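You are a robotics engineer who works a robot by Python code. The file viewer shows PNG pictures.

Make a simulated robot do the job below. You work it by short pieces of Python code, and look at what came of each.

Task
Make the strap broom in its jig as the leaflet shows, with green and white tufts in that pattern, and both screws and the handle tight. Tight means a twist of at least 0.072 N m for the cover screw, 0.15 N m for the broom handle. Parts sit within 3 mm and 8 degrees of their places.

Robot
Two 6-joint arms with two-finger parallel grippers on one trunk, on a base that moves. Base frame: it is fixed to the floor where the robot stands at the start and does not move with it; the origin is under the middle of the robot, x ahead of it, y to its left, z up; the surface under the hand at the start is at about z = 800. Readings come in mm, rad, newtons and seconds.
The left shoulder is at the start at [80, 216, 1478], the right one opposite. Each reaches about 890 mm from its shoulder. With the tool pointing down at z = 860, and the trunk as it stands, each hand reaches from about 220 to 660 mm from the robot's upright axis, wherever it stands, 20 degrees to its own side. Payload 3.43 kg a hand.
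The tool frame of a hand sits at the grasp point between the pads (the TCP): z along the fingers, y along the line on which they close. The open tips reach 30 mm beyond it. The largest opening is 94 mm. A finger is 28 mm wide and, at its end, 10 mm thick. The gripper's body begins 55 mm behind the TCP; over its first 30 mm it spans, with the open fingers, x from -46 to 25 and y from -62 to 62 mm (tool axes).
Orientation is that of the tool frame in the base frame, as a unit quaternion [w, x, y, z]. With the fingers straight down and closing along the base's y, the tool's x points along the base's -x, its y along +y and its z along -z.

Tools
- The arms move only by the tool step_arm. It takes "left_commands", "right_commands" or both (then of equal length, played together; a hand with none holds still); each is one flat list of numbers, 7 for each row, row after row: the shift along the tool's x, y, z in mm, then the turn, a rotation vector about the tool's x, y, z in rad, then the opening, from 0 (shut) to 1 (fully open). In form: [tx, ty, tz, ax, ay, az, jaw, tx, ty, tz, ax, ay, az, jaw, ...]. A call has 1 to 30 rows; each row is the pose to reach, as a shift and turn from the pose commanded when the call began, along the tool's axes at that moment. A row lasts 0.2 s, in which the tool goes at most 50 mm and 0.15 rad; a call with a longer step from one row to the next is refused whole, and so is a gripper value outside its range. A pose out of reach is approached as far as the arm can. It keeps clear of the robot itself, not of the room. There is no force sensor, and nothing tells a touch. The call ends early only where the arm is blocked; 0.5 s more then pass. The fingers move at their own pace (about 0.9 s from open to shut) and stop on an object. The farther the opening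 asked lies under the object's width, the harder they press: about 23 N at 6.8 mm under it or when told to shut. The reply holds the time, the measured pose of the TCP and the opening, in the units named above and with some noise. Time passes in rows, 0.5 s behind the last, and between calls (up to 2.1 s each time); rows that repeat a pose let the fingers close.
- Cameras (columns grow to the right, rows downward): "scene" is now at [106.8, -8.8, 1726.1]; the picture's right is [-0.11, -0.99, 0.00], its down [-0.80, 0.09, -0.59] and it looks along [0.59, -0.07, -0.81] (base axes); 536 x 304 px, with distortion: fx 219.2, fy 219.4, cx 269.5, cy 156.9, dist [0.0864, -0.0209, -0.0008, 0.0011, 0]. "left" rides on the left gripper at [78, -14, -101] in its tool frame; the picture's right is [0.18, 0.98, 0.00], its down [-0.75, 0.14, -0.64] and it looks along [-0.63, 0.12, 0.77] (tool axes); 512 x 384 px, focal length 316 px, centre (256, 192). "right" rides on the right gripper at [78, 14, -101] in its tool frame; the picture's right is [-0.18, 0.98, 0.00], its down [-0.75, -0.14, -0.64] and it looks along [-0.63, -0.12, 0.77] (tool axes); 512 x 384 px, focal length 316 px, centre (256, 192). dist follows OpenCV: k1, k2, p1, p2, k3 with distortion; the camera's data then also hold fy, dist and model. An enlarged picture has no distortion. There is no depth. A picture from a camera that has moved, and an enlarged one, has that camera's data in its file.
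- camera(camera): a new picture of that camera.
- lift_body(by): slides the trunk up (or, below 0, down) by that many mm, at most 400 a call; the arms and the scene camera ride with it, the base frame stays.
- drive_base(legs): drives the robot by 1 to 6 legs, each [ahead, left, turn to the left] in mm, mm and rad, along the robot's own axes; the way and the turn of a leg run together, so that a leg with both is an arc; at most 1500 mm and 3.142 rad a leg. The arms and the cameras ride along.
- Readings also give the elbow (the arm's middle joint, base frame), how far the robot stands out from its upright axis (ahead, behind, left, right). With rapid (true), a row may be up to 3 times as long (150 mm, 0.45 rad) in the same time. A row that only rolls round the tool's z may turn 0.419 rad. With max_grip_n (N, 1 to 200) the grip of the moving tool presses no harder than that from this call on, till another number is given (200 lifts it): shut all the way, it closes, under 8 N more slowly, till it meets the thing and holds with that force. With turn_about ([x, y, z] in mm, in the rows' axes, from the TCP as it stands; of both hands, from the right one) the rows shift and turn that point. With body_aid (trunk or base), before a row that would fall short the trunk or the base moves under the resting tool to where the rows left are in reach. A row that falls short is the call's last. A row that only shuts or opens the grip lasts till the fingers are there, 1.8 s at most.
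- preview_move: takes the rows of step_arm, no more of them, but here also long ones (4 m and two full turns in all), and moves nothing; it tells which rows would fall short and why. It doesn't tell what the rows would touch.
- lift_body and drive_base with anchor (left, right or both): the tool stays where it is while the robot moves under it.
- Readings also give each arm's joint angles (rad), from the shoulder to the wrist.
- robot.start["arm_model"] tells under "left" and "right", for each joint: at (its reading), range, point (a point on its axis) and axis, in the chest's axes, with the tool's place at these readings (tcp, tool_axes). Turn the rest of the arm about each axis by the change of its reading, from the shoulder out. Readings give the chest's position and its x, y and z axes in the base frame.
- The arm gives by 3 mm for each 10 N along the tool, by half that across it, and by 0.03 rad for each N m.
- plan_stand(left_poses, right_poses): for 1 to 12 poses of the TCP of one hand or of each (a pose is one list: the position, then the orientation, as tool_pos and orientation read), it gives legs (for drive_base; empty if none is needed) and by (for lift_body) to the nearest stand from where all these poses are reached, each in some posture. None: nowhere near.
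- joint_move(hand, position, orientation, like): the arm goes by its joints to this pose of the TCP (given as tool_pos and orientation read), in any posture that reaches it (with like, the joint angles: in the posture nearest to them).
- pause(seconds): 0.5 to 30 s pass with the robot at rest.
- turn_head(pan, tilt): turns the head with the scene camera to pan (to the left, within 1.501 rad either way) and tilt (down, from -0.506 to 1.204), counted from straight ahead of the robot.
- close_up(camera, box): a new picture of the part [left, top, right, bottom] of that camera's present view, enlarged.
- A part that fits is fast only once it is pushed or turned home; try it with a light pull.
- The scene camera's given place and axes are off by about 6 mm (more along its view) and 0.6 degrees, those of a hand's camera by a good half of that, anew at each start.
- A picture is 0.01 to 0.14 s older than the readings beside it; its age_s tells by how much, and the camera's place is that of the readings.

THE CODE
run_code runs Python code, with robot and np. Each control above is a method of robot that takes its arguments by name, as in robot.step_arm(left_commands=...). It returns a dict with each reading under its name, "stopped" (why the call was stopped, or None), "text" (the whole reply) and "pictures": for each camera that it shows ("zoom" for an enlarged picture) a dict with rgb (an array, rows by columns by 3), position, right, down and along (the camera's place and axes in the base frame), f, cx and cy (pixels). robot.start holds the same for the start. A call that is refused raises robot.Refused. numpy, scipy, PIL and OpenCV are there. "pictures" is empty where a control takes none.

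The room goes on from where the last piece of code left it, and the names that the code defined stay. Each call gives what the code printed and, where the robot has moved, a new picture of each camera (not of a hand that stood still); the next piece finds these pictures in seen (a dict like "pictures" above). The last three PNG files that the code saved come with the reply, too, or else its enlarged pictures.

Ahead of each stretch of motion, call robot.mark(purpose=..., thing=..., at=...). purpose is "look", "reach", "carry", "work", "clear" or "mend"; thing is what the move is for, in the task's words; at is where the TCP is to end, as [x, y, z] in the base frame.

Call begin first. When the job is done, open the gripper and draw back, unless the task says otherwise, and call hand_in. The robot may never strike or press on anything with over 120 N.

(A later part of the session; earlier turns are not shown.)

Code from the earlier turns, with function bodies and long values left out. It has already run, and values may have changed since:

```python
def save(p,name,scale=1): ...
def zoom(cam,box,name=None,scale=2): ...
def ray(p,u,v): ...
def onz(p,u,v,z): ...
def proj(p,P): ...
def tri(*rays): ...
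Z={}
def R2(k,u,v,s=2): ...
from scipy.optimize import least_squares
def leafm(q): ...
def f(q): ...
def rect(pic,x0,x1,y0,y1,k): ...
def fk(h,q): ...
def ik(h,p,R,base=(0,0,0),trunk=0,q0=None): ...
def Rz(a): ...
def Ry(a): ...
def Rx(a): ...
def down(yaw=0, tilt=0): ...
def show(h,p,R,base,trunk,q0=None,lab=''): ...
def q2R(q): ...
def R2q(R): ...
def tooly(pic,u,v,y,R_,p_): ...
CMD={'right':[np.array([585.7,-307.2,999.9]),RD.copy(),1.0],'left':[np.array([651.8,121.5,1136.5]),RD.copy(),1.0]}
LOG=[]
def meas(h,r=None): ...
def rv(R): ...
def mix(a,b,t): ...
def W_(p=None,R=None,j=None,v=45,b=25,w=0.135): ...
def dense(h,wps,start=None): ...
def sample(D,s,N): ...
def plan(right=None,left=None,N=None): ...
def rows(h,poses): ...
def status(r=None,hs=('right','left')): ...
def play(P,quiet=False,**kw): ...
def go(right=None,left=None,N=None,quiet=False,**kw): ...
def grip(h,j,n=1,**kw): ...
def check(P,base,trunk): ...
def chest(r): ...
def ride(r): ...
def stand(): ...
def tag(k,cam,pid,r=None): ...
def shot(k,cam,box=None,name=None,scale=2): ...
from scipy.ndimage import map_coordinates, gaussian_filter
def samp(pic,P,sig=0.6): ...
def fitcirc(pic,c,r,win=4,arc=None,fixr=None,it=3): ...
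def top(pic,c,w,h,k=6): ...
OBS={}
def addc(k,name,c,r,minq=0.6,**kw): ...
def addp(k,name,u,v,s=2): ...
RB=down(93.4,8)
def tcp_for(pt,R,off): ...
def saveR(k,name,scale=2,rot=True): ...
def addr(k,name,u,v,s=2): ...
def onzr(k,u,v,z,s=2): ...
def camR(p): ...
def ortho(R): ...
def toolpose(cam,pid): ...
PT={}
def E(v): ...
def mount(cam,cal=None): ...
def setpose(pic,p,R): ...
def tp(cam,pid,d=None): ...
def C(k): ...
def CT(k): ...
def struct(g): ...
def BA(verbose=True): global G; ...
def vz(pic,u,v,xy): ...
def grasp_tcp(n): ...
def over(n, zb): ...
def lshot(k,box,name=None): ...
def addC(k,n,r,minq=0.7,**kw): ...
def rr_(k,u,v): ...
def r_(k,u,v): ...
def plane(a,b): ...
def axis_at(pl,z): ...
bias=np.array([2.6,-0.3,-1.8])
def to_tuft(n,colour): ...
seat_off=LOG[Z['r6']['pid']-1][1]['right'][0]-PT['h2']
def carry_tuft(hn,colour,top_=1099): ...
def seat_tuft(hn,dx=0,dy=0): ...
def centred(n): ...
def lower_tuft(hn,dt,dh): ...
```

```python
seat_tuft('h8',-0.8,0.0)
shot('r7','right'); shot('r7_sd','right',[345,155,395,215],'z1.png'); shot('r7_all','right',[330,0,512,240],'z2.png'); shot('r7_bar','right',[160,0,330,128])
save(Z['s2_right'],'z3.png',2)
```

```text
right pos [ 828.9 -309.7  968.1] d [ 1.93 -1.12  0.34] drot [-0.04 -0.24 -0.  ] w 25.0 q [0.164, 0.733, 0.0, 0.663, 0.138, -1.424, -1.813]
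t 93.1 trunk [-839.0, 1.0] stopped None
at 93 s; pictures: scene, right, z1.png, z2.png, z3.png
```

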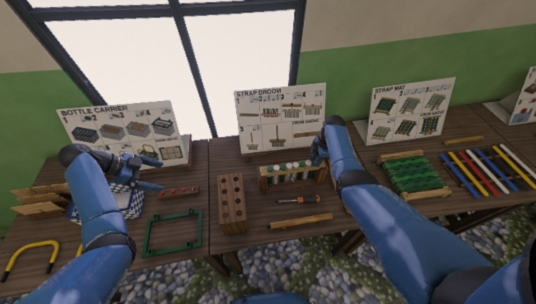

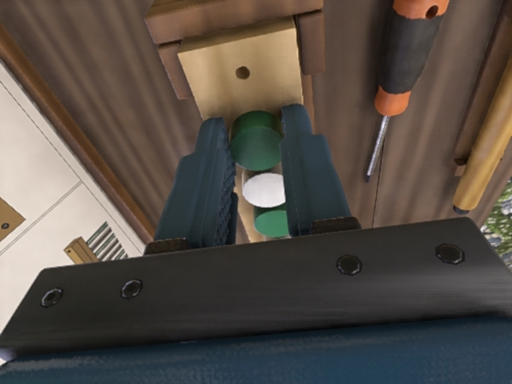

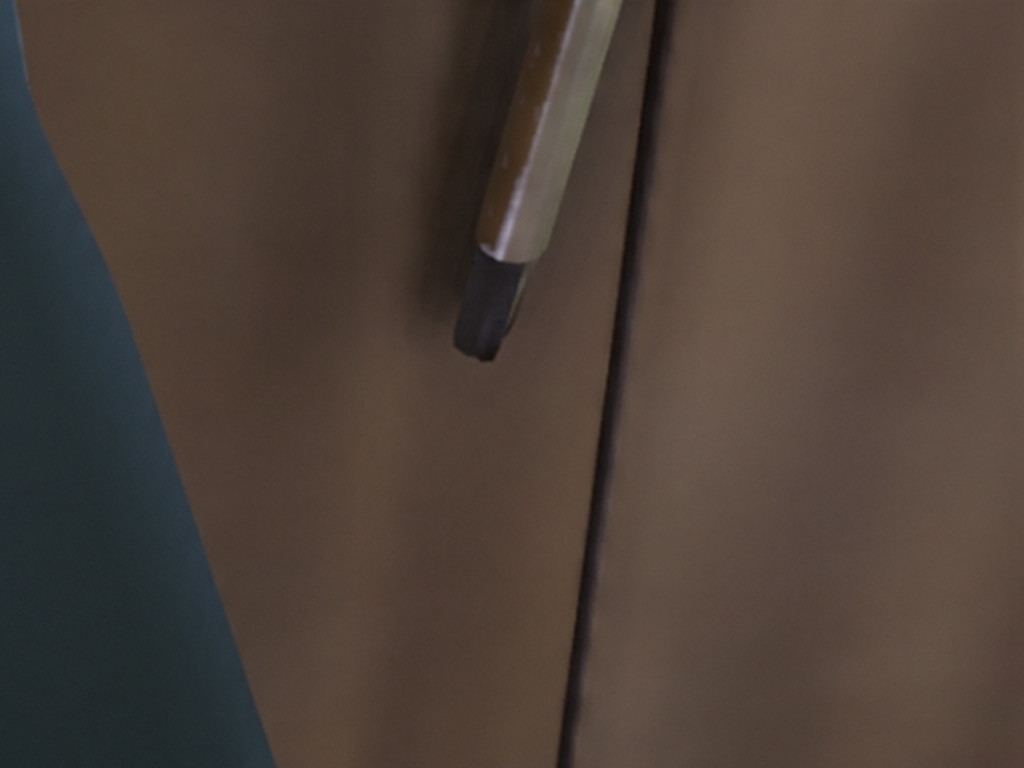

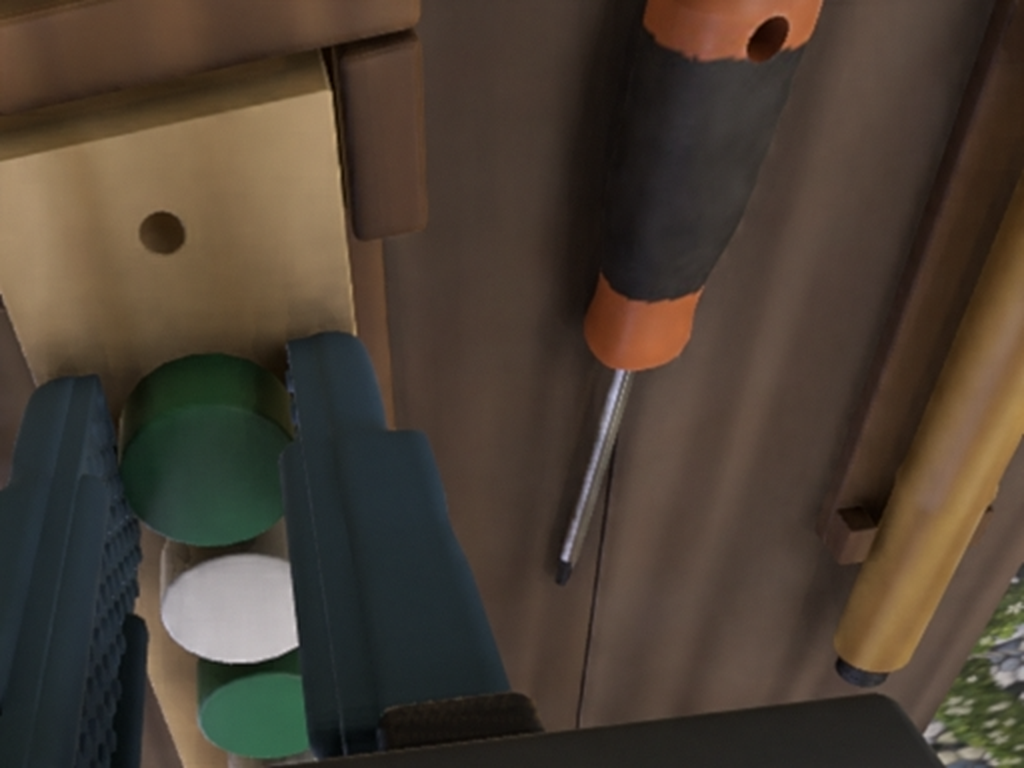

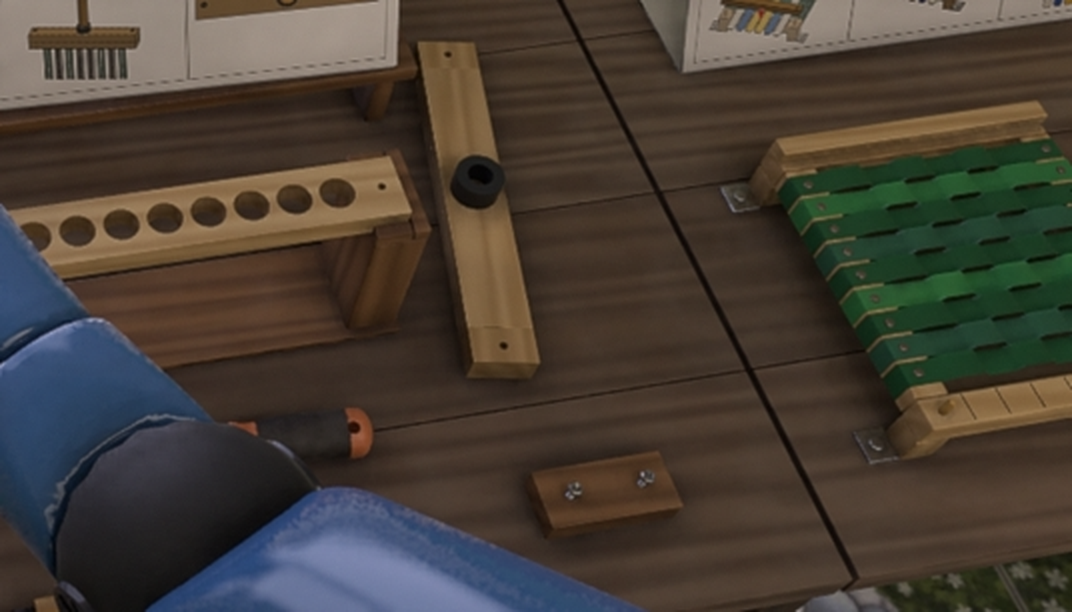

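```python
addp('s2_right','cA',503,345); addp('s2_right','cB',448,54); addp('s2_right','sR',382,186)
addp('s2_right','scr2',646,479); addp('rf1','scr2',168,225); addp('s2_right','scr1',574,492)
addp('r1_cov','sock',557,516); addp('s2_right','sock',480,175); addp('s4','sock',1044,284)
addp('s2_right','ledge_f',416,66); addp('r1_cov','ledge_f',700,727)
addp('s2_right','c_nl',473,362); addp('r1_cov','c_nl',541,45); addp('rf1','c_nl',761,499)
addp('s2_right','c_nr',539,364); addp('r1_cov','c_nr',377,57); addp('rf1','c_nr',562,508)
addp('s2_right','c_nlb',467,377); addp('r1_cov','c_nlb',555,23); addp('rf1','c_nlb',772,433)
addp('s2_right','blk1',532,471); addp('s2_right','blk2',659,452); addp('rf1','blk2',162,289); addp('rf1','blk1',560,196)
addp('s2_right','blk3',682,506); addp('rf1','blk3',45,127);addp('s2_right','blk4',548,530); addp('rf1','blk4',470,19)
addp('r7_sd','sdtip',478,357); addp('s_sd','sdtip',132,206); addp('r_sd','sdtip',961,304); addp('s1_all','sdtip',522,361)
s=BA()
for n in PT:
    if n[0] not in 'hWG': print(n,PT[n])
print('scr1',onz(C('s2_right'),574/2,492/2,PT['scr2'][2]))
save(Z['r1_cov2'],'z1.png',2)
print('plate',[ (lambda o,d:o+d*(-55-o[2])/d[2])(*ray(CT('r0'),u,v)) for u,v in [(42,270),(468,217),(20,285),(510,200)]])
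```

```text
scene [ 4.87  0.51  7.05  1.32 -1.84 -9.74]
right [-2.74 -0.98  0.69 -0.1  -2.66 -1.41]
left [-1.41 -1.26 -2.61 -3.97  5.81 -0.52]
G [821.1814, -204.8854, 934.4598, 0.0718, 1.0013, 706.6235, 68.0449, 939.9665, 0.0702, 0.9993]
cost 44.10694592304886 430
  big s2_right blk4 [2.69 0.83]
fing [ 0.35 -0.51  0.6   1.14 -1.07 -0.68 -1.14  0.52  0.49 -0.72  1.13  1.4  -1.59 -0.32  0.33 -0.74  0.84  1.07 -1.61 -0.32]
b_fr [ 854.4  -347.97  934.64]
b_nl [787.92 -61.78 934.21]
b_nr [ 808.7  -351.14  934.31]
cA [ 763.14 -429.32  822.67]
rk_fl [809.92 127.43 928.8 ]
rk_fr [817.55  23.9  928.73]
sL [811.7  -73.06 934.46]
sR [ 830.66 -336.71  934.46]
cB [1025.88 -461.16  822.59]
blk1 [ 674.96 -425.47  810.57]
blk2 [ 677.62 -512.2   817.02]
blk3 [ 637.77 -513.71  817.92]
blk4 [ 621.96 -413.65  840.26]
c_nl [ 753.38 -405.11  822.22]
c_nlb [ 753.11 -405.45  799.66]
c_nr [ 748.24 -450.63  821.59]
ledge_f [ 981.23 -413.7   868.06]
scr2 [ 650.75 -485.62  840.12]
sdtip [ 719.71 -118.9   804.43]
sock [ 898.4  -447.68  836.65]
scr1 [ 645.97 -436.59  840.12]
plate [array([ 23.98, -45.92, -55.  ]), array([ 24.19,  46.26, -55.  ]), array([ 19.55, -54.82, -55.  ]), array([ 27.45,  52.87, -55.  ])]
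at 93 s; pictures: z1.png
```

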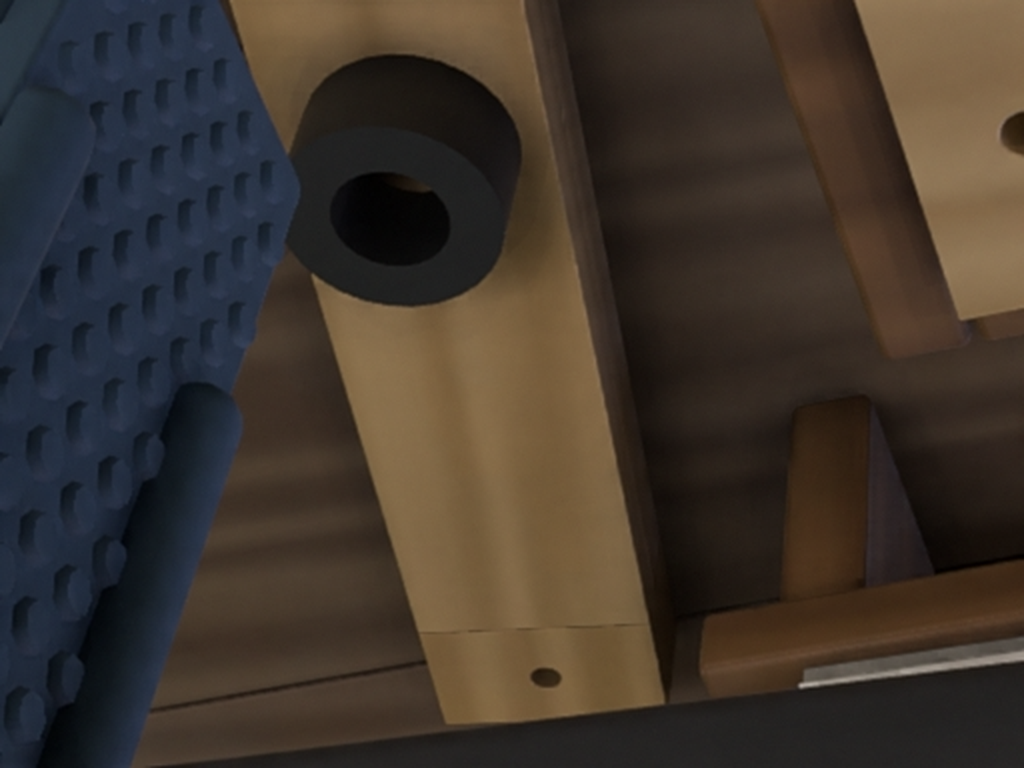

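```python
for k in list(OBS):
    if k[1] in('blk1','blk4','ledge_f','sock'): OBS.pop(k)
# handle and screwdriver ends
print('handle butt',tri(r_('s_sd',910,363),r_('r_sd',48,155),r_('s1_all',916,456)))
print('handle shoulder',tri(r_('s_sd',71,491),r_('s1_all',490,527),r_('r7_all',873,648)))
print('thread end',tri(r_('s_sd',18,498),r_('s1_all',464,532),r_('r7_all',862,668)))
print('sd butt',tri(r_('s1_all',832,338),r_('r_sd',240,410),r_('s2_right',373,433)))
print('sd collar',tri(r_('s1_all',678,349),r_('r_sd',600,364),r_('s_sd',437,180)))
print('sd widths',[np.linalg.norm(onz(C('s1_all'),u/2,a/2,815)-onz(C('s1_all'),u/2+1.5,b/2,815)) for u,a,b in [(695,326,369),(715,325,365),(765,317,367),(815,312,365)]])
print('handle dia',np.linalg.norm(onz(C('s1_all'),700/2,471/2,822)-onz(C('s1_all'),706/2,514/2,822)))
def quick(h,p,t,base,trunk):
    # margins of elbow and wrist pitch, by the planar model; t is the tool's z
    sy=215.7 if h=='left' else -215.7
    sh=np.array([base[0]+80.2,base[1]+sy,1477.6+trunk]); w=np.array(p,float)-205*np.array(t)-sh
    rho=np.hypot(w[0],w[1]); D=np.hypot(rho,w[2]); l1,l2=364.3,319.7
    if D>=l1+l2: return -(D-l1-l2)/100
    A=np.arccos((l2*l2+D*D-l1*l1)/(2*l2*D)); b=np.arctan2(w[2],rho)+A+np.radians(6.65)
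    fa=np.array([np.cos(b)*w[0]/rho,np.cos(b)*w[1]/rho,np.sin(b)])
    return min((l1+l2-D)/100,2.007-np.arccos(fa@np.array(t)))
dn=[0,0,-1]
def tz(y,t): return down(y,t)[:,2]
hi=[('right',(812,-73,z_),dn) for z_ in(1114,1148)]+[('right',(831,-337,z_),dn) for z_ in(1114,1148)]+[('right',(821,-205,z_),dn) for z_ in(1172,1195)]
res=[]
for bx in range(100,200,10):
    for by in range(-160,0,10):
        m1=min(quick(h,p,t,(bx,by),30) for h,p,t in hi)
        best=max((min(quick(h,p,t,(bx,by),tr) for h,p,t in [('right',(888,-444,833),tz(-7,25)),('right',(821,-212,1000),tz(94,25)),('right',(821,-212,968),tz(94,25)),('right',(812,-73,1020),dn),('right',(831,-337,1020),dn),('right',(812,-73,990),dn),('left',(716,-232,835),tz(-90,10))]),tr) for tr in range(-260,0,10))
        res.append((min(m1,best[0]),bx,by,m1,best))
for x in sorted(res,reverse=True)[:8]: print(x)
```

```text
handle butt (array([ 623.12, -355.62,  821.99]), array([0.34, 0.41, 0.43]))
handle shoulder (array([606.28, -85.31, 819.71]), array([0.57, 0.43, 0.39]))
thread end (array([605.26, -69.55, 818.06]), array([0.94, 0.43, 1.16]))
sd butt (array([ 709.02, -323.36,  818.55]), array([0.4 , 0.85, 0.66]))
sd collar (array([ 713.31, -220.93,  814.99]), array([0.64, 0.4 , 0.8 ]))
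sd widths [np.float64(30.782516121522498), np.float64(28.698171657987718), np.float64(36.017918233062375), np.float64(38.35602346909474)]
handle dia 27.195333277781994
(np.float64(0.05358697708570159), 130, -100, np.float64(0.06324561240283155), (np.float64(0.05358697708570159), -150))
(np.float64(0.04972195275906577), 140, -130, np.float64(0.04972195275906577), (np.float64(0.06225423502909844), -130))
(np.float64(0.04595488681448387), 130, -110, np.float64(0.04595488681448387), (np.float64(0.05261037666501567), -150))
(np.float64(0.04354826635928589), 130, -90, np.float64(0.05694863433487729), (np.float64(0.04354826635928589), -150))
(np.float64(0.04186857343144146), 140, -120, np.float64(0.04186857343144146), (np.float64(0.0620458987433643), -130))
(np.float64(0.03819174134596137), 130, -70, np.float64(0.046327196040725216), (np.float64(0.03819174134596137), -160))
(np.float64(0.0353997111014952), 130, -80, np.float64(0.05131682373901536), (np.float64(0.0353997111014952), -160))
(np.float64(0.03523123797445149), 120, -70, np.float64(0.08338545339282932), (np.float64(0.03523123797445149), -180))
at 93 s; pictures: none, as the robot has not moved
```

```python
for tilt in (0,8,12):
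    res=[]
    for bx in range(180,271,10):
        for by in range(-240,0,10):
            for tr in range(-260,31,10):
                L=[('right',(894,-445,835),tz(-7,tilt)),('right',(860,-450,1000),tz(10,tilt)),('right',(821,-207,995),tz(94,tilt)),('right',(821,-207,968),tz(94,tilt)),('right',(812,-73,1015),dn),('right',(831,-337,1015),dn),('right',(812,-73,990),dn),('right',(646,-437,862),dn),('right',(646,-437,900),dn),('left',(716,-232,835),tz(-90,10))]
                res.append((round(min(quick(h,p,t,(bx,by),tr) for h,p,t in L),3),bx,by,tr))
    print(tilt,sorted(res,reverse=True)[:5])
res=[]
for bx in range(90,200,5):
    for by in range(-160,40,10):
        res.append((round(min(quick(h,p,t,(bx,by),30) for h,p,t in hi[:4]),3),round(min(quick('right',(821,-205,z_),dn,(bx,by),30) for z_ in (1199,1218)),3),bx,by))
print(sorted(res,reverse=True)[:6]); print(sorted(res,key=lambda x:-min(x[:2]))[:8]); print(sorted(res,key=lambda x:-x[1])[:4])
```

```text
0 [(np.float64(0.044), 270, -230, -30), (np.float64(0.043), 270, -220, -30), (np.float64(0.043), 270, -240, -30), (np.float64(0.041), 270, -210, -30), (np.float64(0.038), 270, -200, -30)]
8 [(np.float64(0.107), 270, -240, -10), (np.float64(0.103), 270, -230, -10), (np.float64(0.1), 270, -220, -10), (np.float64(0.097), 270, -210, -10), (np.float64(0.096), 260, -240, -20)]
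12 [(np.float64(0.136), 270, -240, 0), (np.float64(0.132), 270, -230, 0), (np.float64(0.129), 270, -220, 0), (np.float64(0.126), 270, -210, 0), (np.float64(0.124), 260, -240, -10)]
[(np.float64(0.22), np.float64(0.003), 125, -40), (np.float64(0.22), np.float64(-0.0), 125, -30), (np.float64(0.208), np.float64(-0.002), 125, -20), (np.float64(0.2), np.float64(0.006), 125, -50), (np.float64(0.199), np.float64(-0.015), 130, -40), (np.float64(0.199), np.float64(-0.018), 130, -30)]
[(np.float64(0.063), np.float64(0.064), 110, -50), (np.float64(0.09), np.float64(0.06), 110, -40), (np.float64(0.098), np.float64(0.057), 110, -30), (np.float64(0.084), np.float64(0.055), 110, -20), (np.float64(0.068), np.float64(0.053), 110, -10), (np.float64(0.051), np.float64(0.078), 105, -30), (np.float64(0.051), np.float64(0.052), 110, 0), (np.float64(0.048), np.float64(0.053), 115, -70)]
[(np.float64(-0.21), np.float64(0.18), 90, -80), (np.float64(-0.266), np.float64(0.179), 95, -110), (np.float64(-0.334), np.float64(0.176), 100, -140), (np.float64(-0.372), np.float64(0.176), 105, -160)]
at 93 s; pictures: none, as the robot has not moved
```

```python
cc=(PT['cA']+PT['cB'])/2; cyaw=np.degrees(np.arctan2(*(PT['cB']-PT['cA'])[[1,0]])); print(cc,cyaw)
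b0,_=stand(); leg=np.array([260-b0[0],-155-b0[1]]); print(leg)
p0=CMD['right'][0].copy()
robot.mark(purpose='clear',thing='tuft in the bar',at=list(p0+[0,0,50]))
grip('right',0.43,quiet=True)
RC=down(cyaw,0)
robot.mark(purpose='reach',thing='cover',at=[cc[0],cc[1],900])
P=plan(right=[W_(p0+[0,0,32],v=22,b=12),W_([cc[0]-leg[0]-2,cc[1]-leg[1],1025],RC,0.76,w=0.145)])
check(P,*stand()); play(P)
shot('r8','right'); shot('r8_bar','right',[200,0,512,234]); shot('s8','scene',[255,145,345,200],'z1.png')
r=robot.drive_base(legs=[[float(leg[0]),float(leg[1]),0]]); ride(r)
shot('r9','right'); shot('r9_c','right',[150,0,370,200]); shot('l9','left')
if not r['stopped']:
    ride(robot.lift_body(by=-122))
    shot('r10','right'); shot('r10_c','right',[150,0,370,200],'z2.png')
```

```text
[ 894.51 -445.24  822.63] -6.910888294932717
[  80.7 -124.6]
right 15 rows; worst margin 0.32 j5 at [ 811.81 -320.64 1025.  ] err 0.0 max dq 0.14 end q [ 0.14  0.61  0.    1.08  0.   -1.68 -0.01]
right pos [ 812.2 -320.7 1023.7] d [ 0.39 -0.06 -1.3 ] drot [-0.24 -0.1  -0.08] w 71.6 q [0.136, 0.604, 0.0, 1.077, -0.003, -1.681, -0.012]
t 97.3 trunk [-839.0, 1.0] stopped None
chest [ 260.1 -147.7 1508.8] yaw 0.2119934168053109 robot [260.1, -152.8, 0.002] out [677.0, 412.0, 543.0, 367.0]
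right pos [ 891.5 -440.3 1025.3] d [ 0.08 -2.68 -1.6 ] drot [-0.35 -0.09  0.14] w 71.6 q [0.136, 0.606, 0.0, 1.077, -0.003, -1.681, -0.016]
left pos [ 825.3  201.  1073.8] d [ 2.03 -1.88 -3.1 ] drot [-0.26 -0.05 -0.01] w 94.1 q [0.515, 0.524, 0.0, 1.218, 0.703, -1.923, -1.723]
t 99.0 trunk [-839.0, 1.0] stopped None
chest [ 261.8 -152.2 1385.7] yaw 0.18907538605151342 robot [260.4, -153.3, 0.002] out [679.0, 412.0, 540.0, 367.0]
right pos [ 892.6 -442.9  903.3] d [-0.4  -0.53 -0.5 ] drot [-0.23  0.01  0.05] w 71.6 q [0.136, 0.604, 0.0, 1.079, -0.003, -1.682, -0.016]
left pos [825.7 197.2 951.5] d [ 0.59 -0.96 -2.3 ] drot [-0.12  0.11 -0.04] w 94.1 q [0.515, 0.525, 0.0, 1.218, 0.703, -1.923, -1.723]
t 101.0 trunk [-717.0, 123.0] stopped None
at 101 s; pictures: scene, right, left, z1.png, z2.png
```

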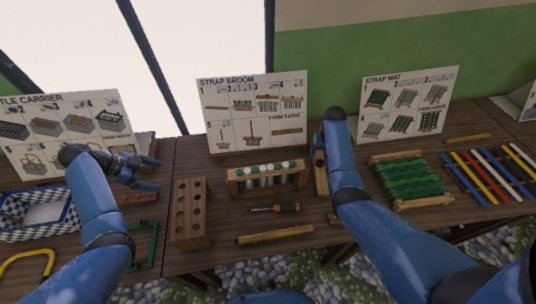

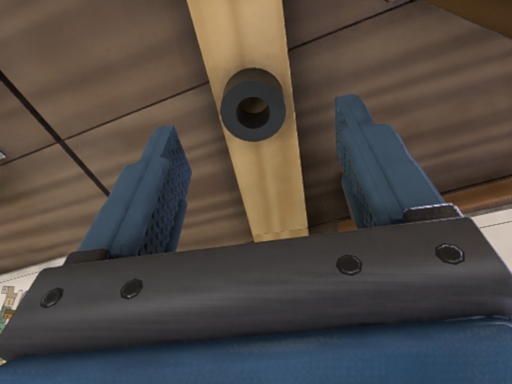

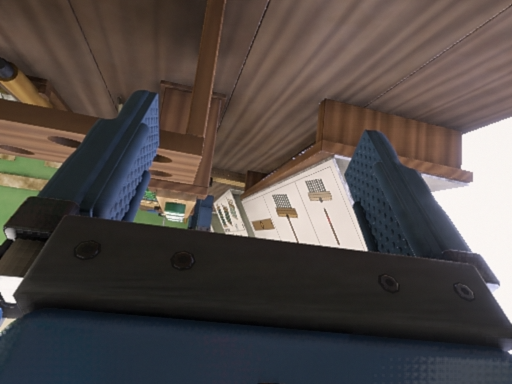

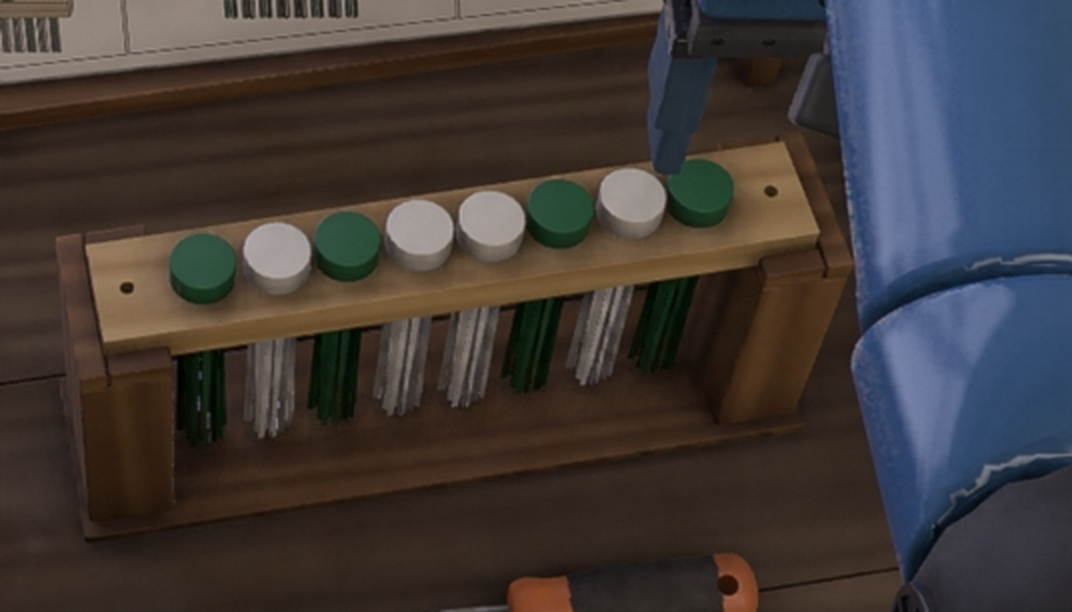

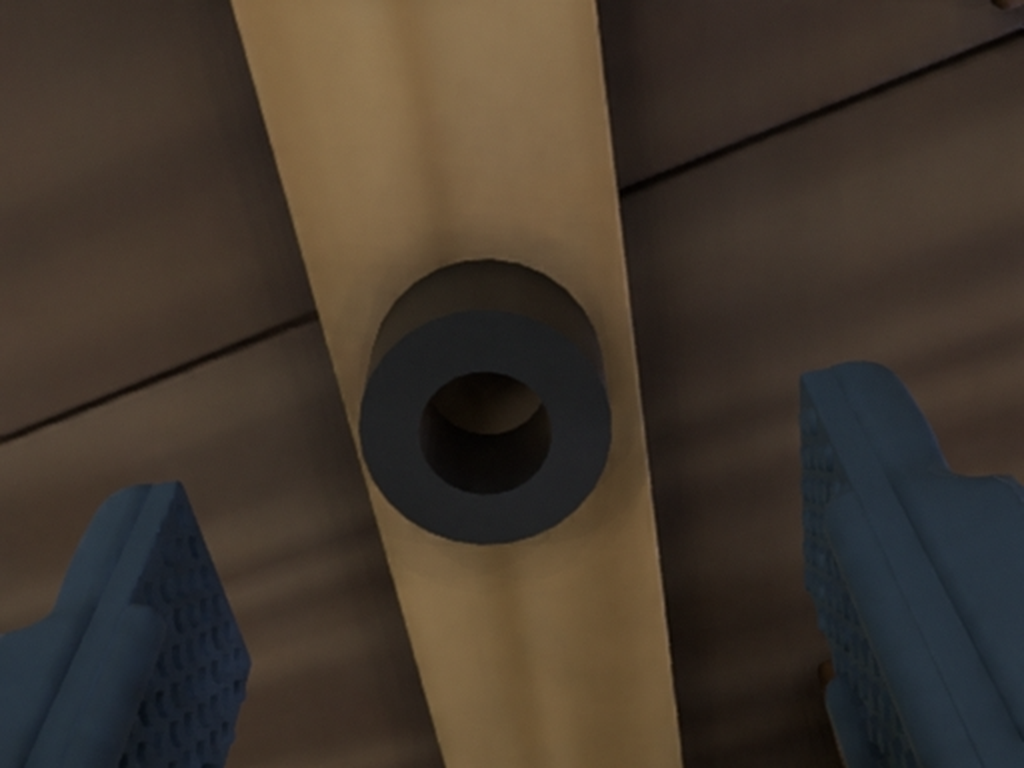

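```python
PT['sock']=np.array([cc[0],cc[1],841.])
o=fitcirc(C('r10_c'),onz(C('r10_c'),485/2,432/2,841),9.2,win=2); print(o); OBS[('r10_c','sock')]=proj(C('r10_c'),o[0])
o=fitcirc(C('r10_c'),o[0],17.5,win=2,arc=(-110,110)); print(o)
addC('r9_c','sock',9.2,win=3); addC('r1_cov2','sock',9.2,win=3); addC('r9_c','cB',2.75,win=2.5); addC('r1_cov2','cB',2.75,win=2);addC('r1_cov1','cA',2.75,win=2)
shot('s10','scene',[220,150,345,215]); 
o=addC('s10','sL',2.75,win=2.5); o=addC('s10','sR',2.75,win=2.5)
s=BA(False)
for n in ('cA','cB','sock','sL','sR'): print(n,PT[n])
def edge(pic,a,b,win=3,n=40):
    a=np.array(a,float);b=np.array(b,float); d=(b-a)/np.linalg.norm(b-a); nn=np.array([-d[1],d[0],0]); ts=np.linspace(0,1,n); ws=np.linspace(-win,win,61)
    I=samp(pic,a+ts[:,None,None]*(b-a)+ws[None,:,None]*nn); g=np.linalg.norm(np.gradient(gaussian_filter(I,(0,1.5,0)),axis=1),axis=-1)
    ok=~np.isnan(g).any(1); w=ws[np.argmax(g[ok],1)]
    s=least_squares(lambda q:q[0]*(1-ts[ok])+q[1]*ts[ok]-w,[np.median(w)]*2,loss='cauchy',f_scale=0.15)
    return s.x,np.mean(np.abs(s.fun)<0.3),ok.sum()
cc=(PT['cA']+PT['cB'])/2; cd=(PT['cB']-PT['cA']);print(np.linalg.norm(cd)); cd/=np.linalg.norm(cd); cn=np.array([-cd[1],cd[0],0])
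for sg in (1,-1): print(sg,edge(C('r10_c'),cc+sg*23*cn-40*cd,cc+sg*23*cn+70*cd))
pt,Rt=tp('right',Z['r10']['pid']); print('tool',pt,'bias',pt-CMD['right'][0],np.degrees(rv(Rt@CMD['right'][1].T)),'sock in tool',Rt.T@(PT['sock']-pt),'dir',Rt.T@cd)
```

```text
(array([ 894.91, -445.35,  841.  ]), np.float64(9.464384472518676), np.float64(0.9888888888888889))
(array([ 894.83, -445.31,  841.  ]), np.float64(18.10857214079523), np.float64(0.9324324324324325))
r9_c sock off [ 0.62 -0.29] r 9.39 q 1.00 
r1_cov2 sock off [ 1.35 -0.65] r 9.43 q 0.98 
r9_c cB off [-0.16 -0.08] r 2.92 q 0.96 
r1_cov2 cB off [-0.01  0.16] r 3.02 q 1.00 
r1_cov1 cA off [0.2  0.11] r 3.09 q 1.00 
s10 sL off [-0.84  1.15] r 2.55 q 0.87 
s10 sR off [0.24 0.94] r 2.40 q 0.82 
cA [ 763.13 -429.18  822.51]
cB [1025.83 -461.15  822.27]
sock [ 894.66 -445.24  842.24]
sL [811.67 -73.06 934.38]
sR [ 830.61 -336.68  934.38]
264.63227772957106
1 (array([0.04, 0.07]), np.float64(1.0), np.int64(40))
-1 (array([ 0.07, -0.03]), np.float64(0.875), np.int64(40))
tool [ 893.13 -442.32  902.82] bias [ 0.13  0.05 -0.98] [-0.29  0.    0.02] sock in tool [-1.83 -2.41 60.59] dir [-1. -0.  0.]
at 101 s; pictures: 217_zoom.png
```

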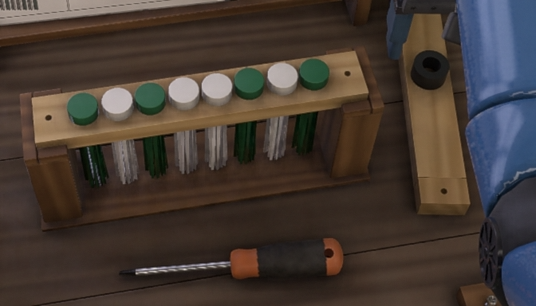

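```python
bias=pt-CMD['right'][0]
g=np.array([cc[0],cc[1],835.8])
robot.mark(purpose='reach',thing='cover',at=list(g))
P=plan(right=[W_(g-bias+[0,0,35],j=0.66,v=22,b=8),W_(g-bias,v=15)]); check(P,*stand()); play(P,quiet=True)
shot('r11_c','right',[150,40,370,220])
r=grip('right',0.38)
shot('r12','right'); shot('r12_c','right',[150,40,370,220],'z1.png'); shot('s12','scene',[290,135,350,205],'z2.png')
```

```text
right 5 rows; worst margin 0.35 j5 at [ 893.44 -443.29  893.43] err 0.0 max dq 0.08 end q [ 0.14  0.64  0.    0.8   0.   -1.44 -0.02]
right pos [ 896.1 -448.6  852.1] d [ 1.75 -3.39 15.32] drot [-2.07  0.01  0.28] w 42.7 q [0.134, 0.654, 0.0, 0.824, -0.035, -1.477, -0.014]
t 103.2 trunk [-717.0, 123.0] stopped None
at 103 s; pictures: scene, right, left, z1.png, z2.png
```

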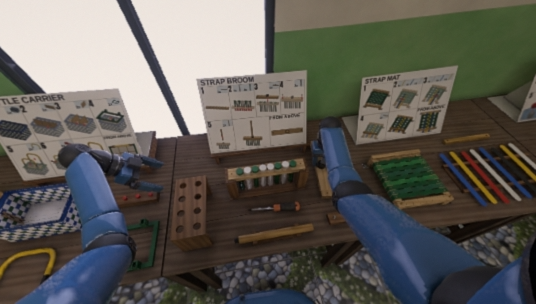

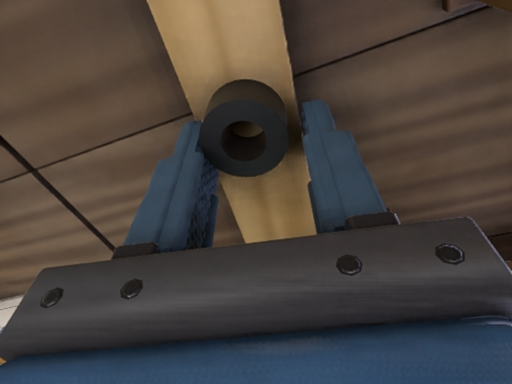

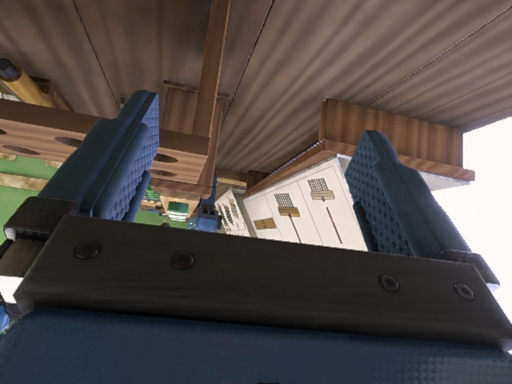

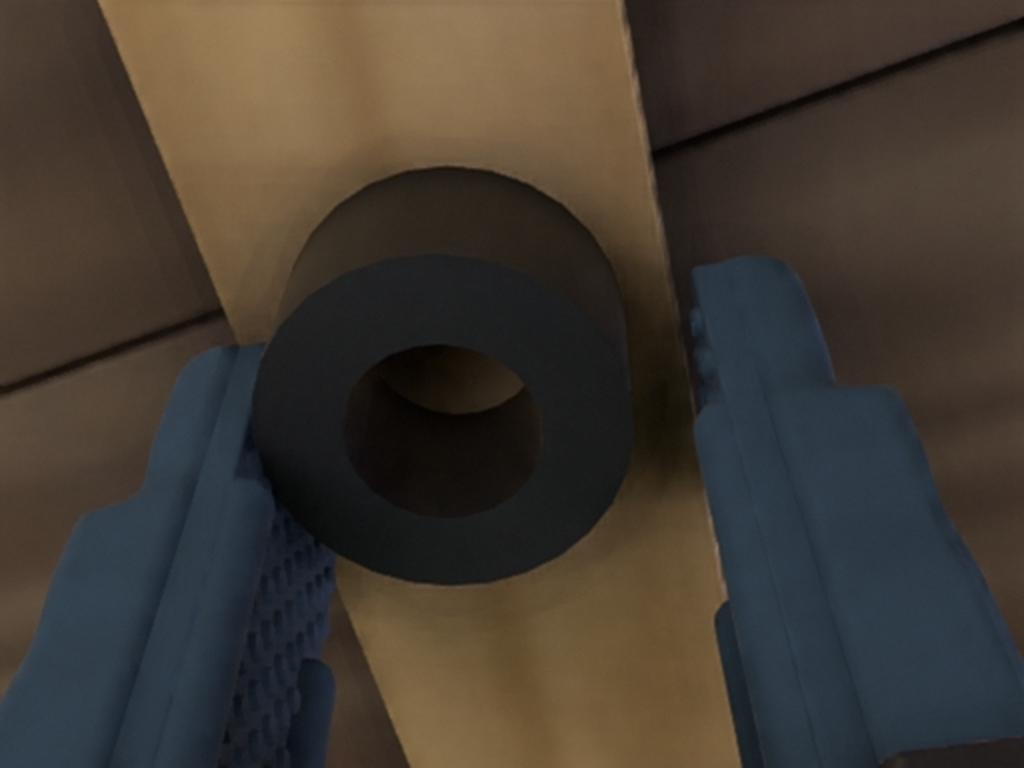

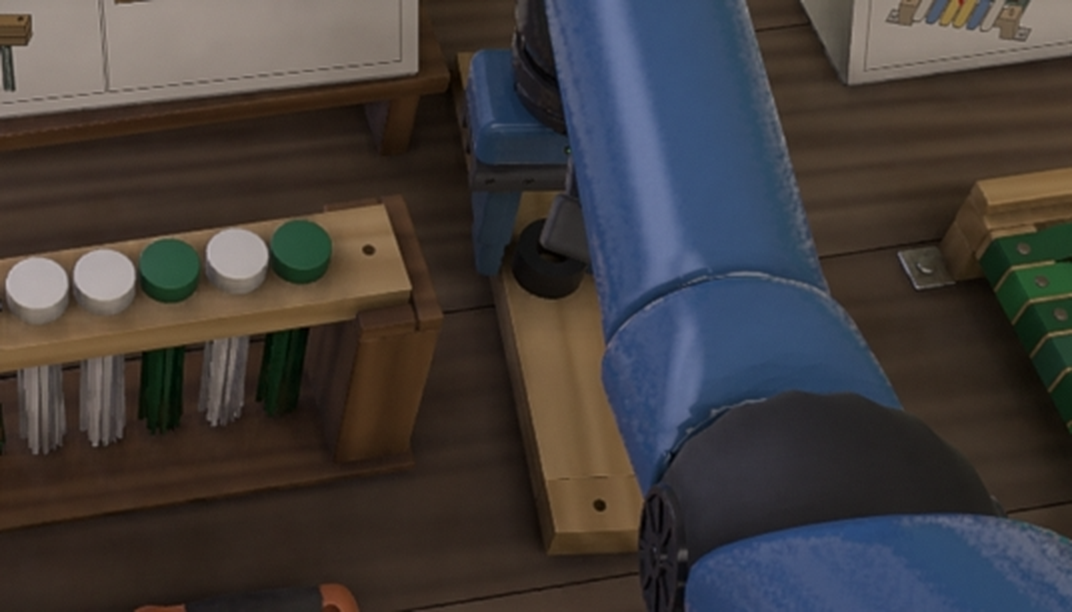

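```python
r_prev,c_prev=LOG[-2]; print(r_prev['text']); print(c_prev['right'])
print(LOG[-1][0]['text'])
save(Z['r11_c'],'z1.png',2)
shot('s12b','scene',[215,100,400,260],'z2.png')
shot('l12','left',[120,140,260,245]); saveR('l12','z3.png')
```

```text
clock: 102.5
left_tool_pos: [821.7, 198.0, 952.3]
left_orientation: [0.264, 0.604, 0.719, -0.22]
left_width: 94.1
left_joint angles: [0.515, 0.525, 0.0, 1.213, 0.702, -1.92, -1.726]
left_elbow: [525.4, 168.9, 1090.1]
right_tool_pos: [895.8, -447.7, 852.8]
right_orientation: [0.001, 0.062, 0.998, -0.016]
right_width: 63.1
right_joint angles: [0.136, 0.653, 0.0, 0.826, -0.03, -1.48, -0.007]
right_elbow: [588.5, -398.9, 1121.4]
right joints allow a turn about the tool's z of: [2.967, -2.967]
trunk travel left (down, up): [-717.0, 123.0]
robot x, y, heading: [260.2, -153.2, 0.002]
stands out: [681.0, 412.0, 542.0, 367.0]
chest position: [255.3, -149.7, 1386.3]
chest axes: [[1.0, 0.003, 0.0041], [-0.003, 1.0, -0.0016], [-0.0041, 0.0016, 1.0]]
head pan, tilt: [-0.113, 0.941]
[array([ 894.35, -445.21,  836.78]), array([[-0.99,  0.12,  0.  ],
       [ 0.12,  0.99, -0.  ],
       [ 0.  , -0.  , -1.  ]]), np.float64(0.66)]
clock: 103.2
left_tool_pos: [821.8, 197.7, 952.8]
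left_orientation: [0.264, 0.604, 0.719, -0.22]
left_width: 94.1
left_joint angles: [0.515, 0.525, 0.0, 1.215, 0.702, -1.922, -1.724]
left_elbow: [525.4, 168.9, 1090.1]
right_tool_pos: [896.1, -448.6, 852.1]
right_orientation: [0.001, 0.057, 0.998, -0.018]
right_width: 42.7
right_joint angles: [0.134, 0.654, 0.0, 0.824, -0.035, -1.477, -0.014]
right_elbow: [592.3, -400.7, 1119.8]
right joints allow a turn about the tool's z of: [2.967, -2.967]
trunk travel left (down, up): [-717.0, 123.0]
robot x, y, heading: [265.2, -152.9, -0.002]
stands out: [681.0, 412.0, 542.0, 367.0]
chest position: [255.2, -150.2, 1386.0]
chest axes: [[1.0, 0.003, 0.0043], [-0.003, 1.0, -0.0013], [-0.0043, 0.0013, 1.0]]
head pan, tilt: [-0.113, 0.941]
at 103 s; pictures: z1.png, z2.png, z3.png
```

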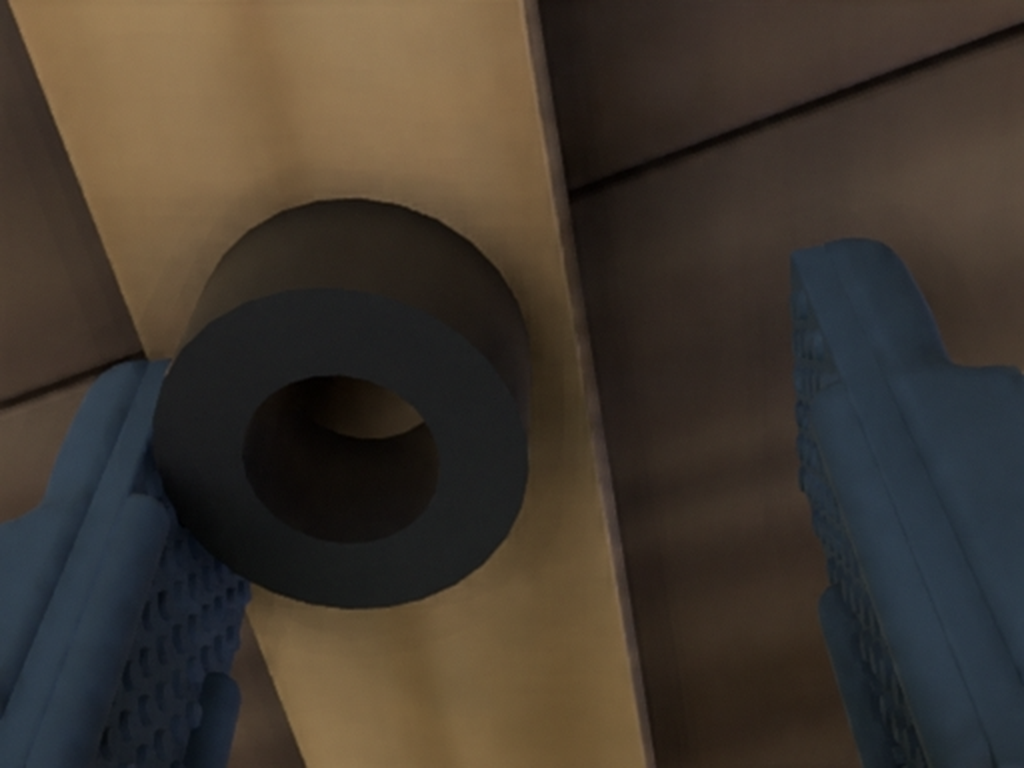

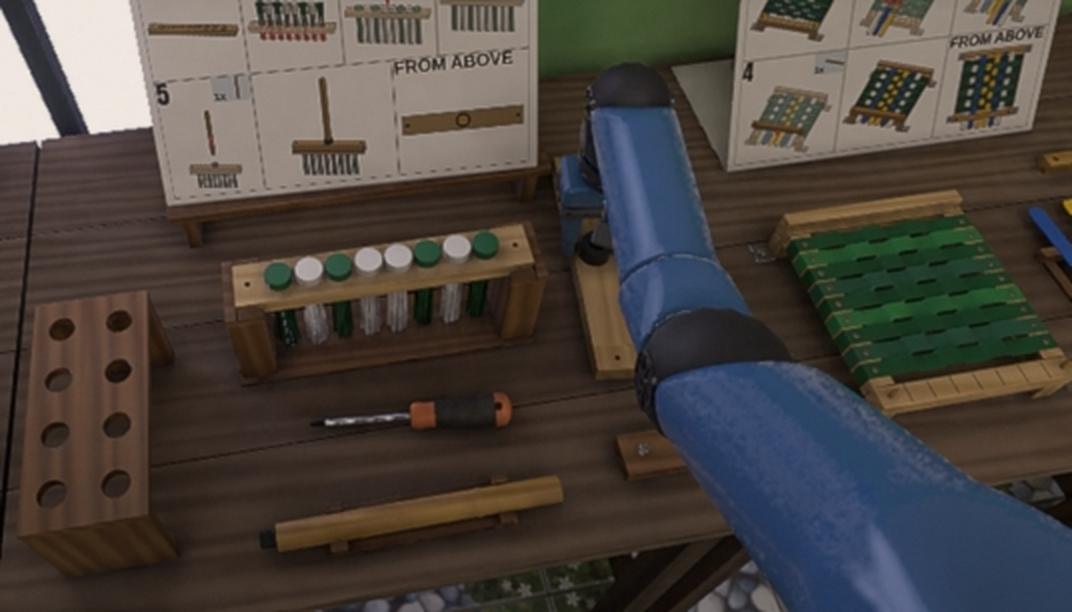

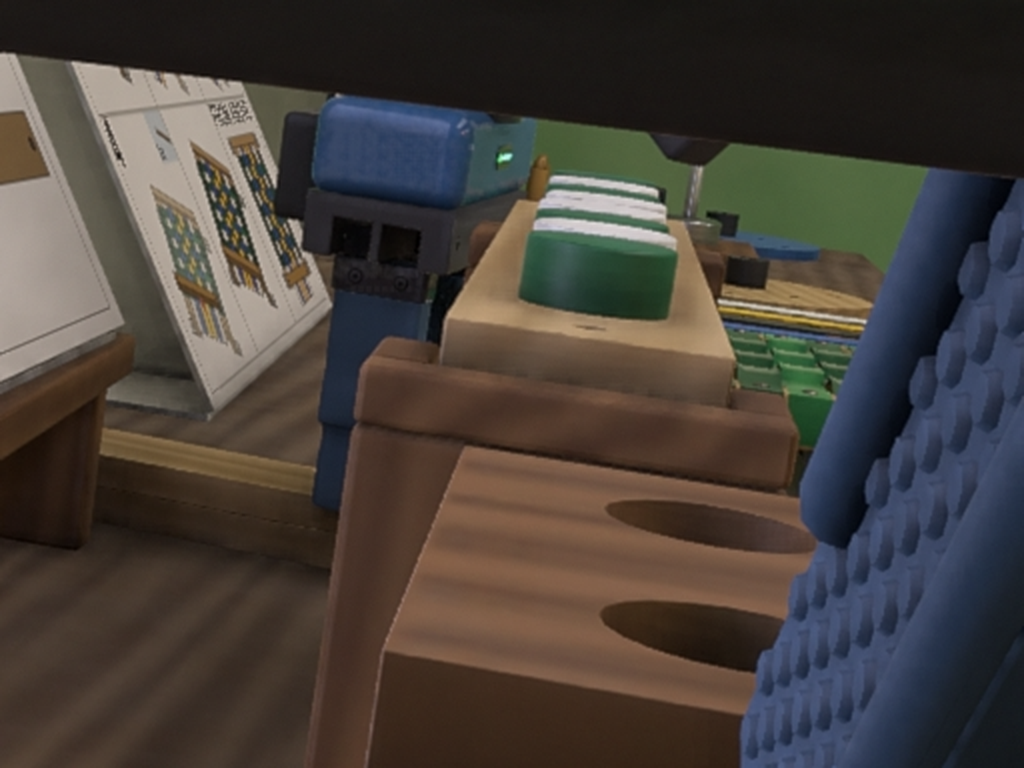

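```python
for k,uv in (('r11_c',(342,460)),('r12_c',(443,431))):
    pic=C(k); o=fitcirc(pic,onz(pic,uv[0]/2,uv[1]/2,842.2),9.35,win=2); pt,Rt=tp('right',Z[k]['pid'])
    print(k,o,'in tool',Rt.T@(o[0]-pt),'tool',pt,np.degrees(rv(Rt@RC.T)))
    for sg in (1,-1): print(sg,edge(pic,o[0]*[1,1,0]+[0,0,822.3]+sg*23*cn-45*cd,o[0]*[1,1,0]+[0,0,822.3]+sg*23*cn-18*cd))
print('plank line')
for k,L in (('r10_c',[(0,441),(315,316),(622,192),(1020,35)]),('r11_c',[(0,407),(140,353),(572,194),(1020,25)]),('r12_c',[(0,390),(220,313),(655,154),(1020,20)])):
    print(k,[onz(C(k),u/2,v/2,799.6)[:2] for u,v in L])
print('cA now',onz(C('s12'),600/2,505/2,822.4),'sR',onz(C('s12'),368/2,250/2,934.4))
print(len(P['right']),[ (p,round(j,2)) for p,R,j in P['right']])
```

```text
r11_c (array([ 885.22, -460.09,  842.2 ]), np.float64(9.4068962729662), np.float64(1.0)) in tool [  9.15 -13.62  10.91] tool [ 896.   -447.37  852.69] [-1.87  0.04 -0.27]
1 (array([-0.02, -0.01]), np.float64(0.6), np.int64(20))
-1 (array([0.47, 0.28]), np.float64(1.0), np.int64(25))
r12_c (array([ 885.27, -451.13,  842.2 ]), np.float64(9.36838442234936), np.float64(1.0)) in tool [10.57 -3.46 10.59] tool [ 896.18 -448.52  852.7 ] [-2.12  0.04  0.31]
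1 (array([-2.86, -0.96]), np.float64(1.0), np.int64(16))
-1 (array([-2.69, -0.96]), np.float64(1.0), np.int64(27))
plank line
r10_c [array([ 889.26, -536.4 ]), array([ 885.03, -472.9 ]), array([ 881.11, -418.79]), array([ 877.21, -358.13])]
r11_c [array([ 888.34, -514.72]), array([ 886.65, -493.46]), array([ 882.91, -436.09]), array([ 879.25, -386.39])]
r12_c [array([ 887.11, -515.04]), array([ 885.19, -482.96]), array([ 881.15, -427.49]), array([ 878.21, -387.97])]
cA now [ 753.49 -443.73  822.4 ] sR [ 831.14 -335.37  934.4 ]
5 [(array([ 893.44, -443.29,  893.43]), np.float64(0.73)), (array([ 894.23, -444.96,  873.25]), np.float64(0.67)), (array([ 894.35, -445.21,  858.09]), np.float64(0.66)), (array([ 894.35, -445.21,  843.89]), np.float64(0.66)), (array([ 894.35, -445.21,  836.78]), np.float64(0.66))]
at 103 s; pictures: none, as the robot has not moved
```

```python
p0=CMD['right'][0].copy(); R0=CMD['right'][1]
robot.mark(purpose='mend',thing='cover',at=list(p0+[0,0,24]))
r=play({'right':[(p0+[0,0,8],R0,0.38),(p0+[0,0,16],R0,0.38),(p0+[0,0,17.5],R0,0.74),(p0+[0,0,18],R0,0.74),(p0+[0,0,20],R0,0.74),(p0+[0,0,23],R0,0.74)]})
shot('r13','right'); shot('r13_c','right',[140,0,400,230],'z1.png'); shot('s13','scene',[290,135,350,205],'z2.png')
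```

```text
right pos [ 895.5 -445.2  857.7] d [ 1.15  0.01 -2.08] drot [-0.22  0.24  0.05] w 69.7 q [0.141, 0.63, 0.0, 0.894, -0.003, -1.527, -0.017]
t 104.9 trunk [-717.0, 123.0] stopped None
at 105 s; pictures: scene, right, left, z1.png, z2.png
```

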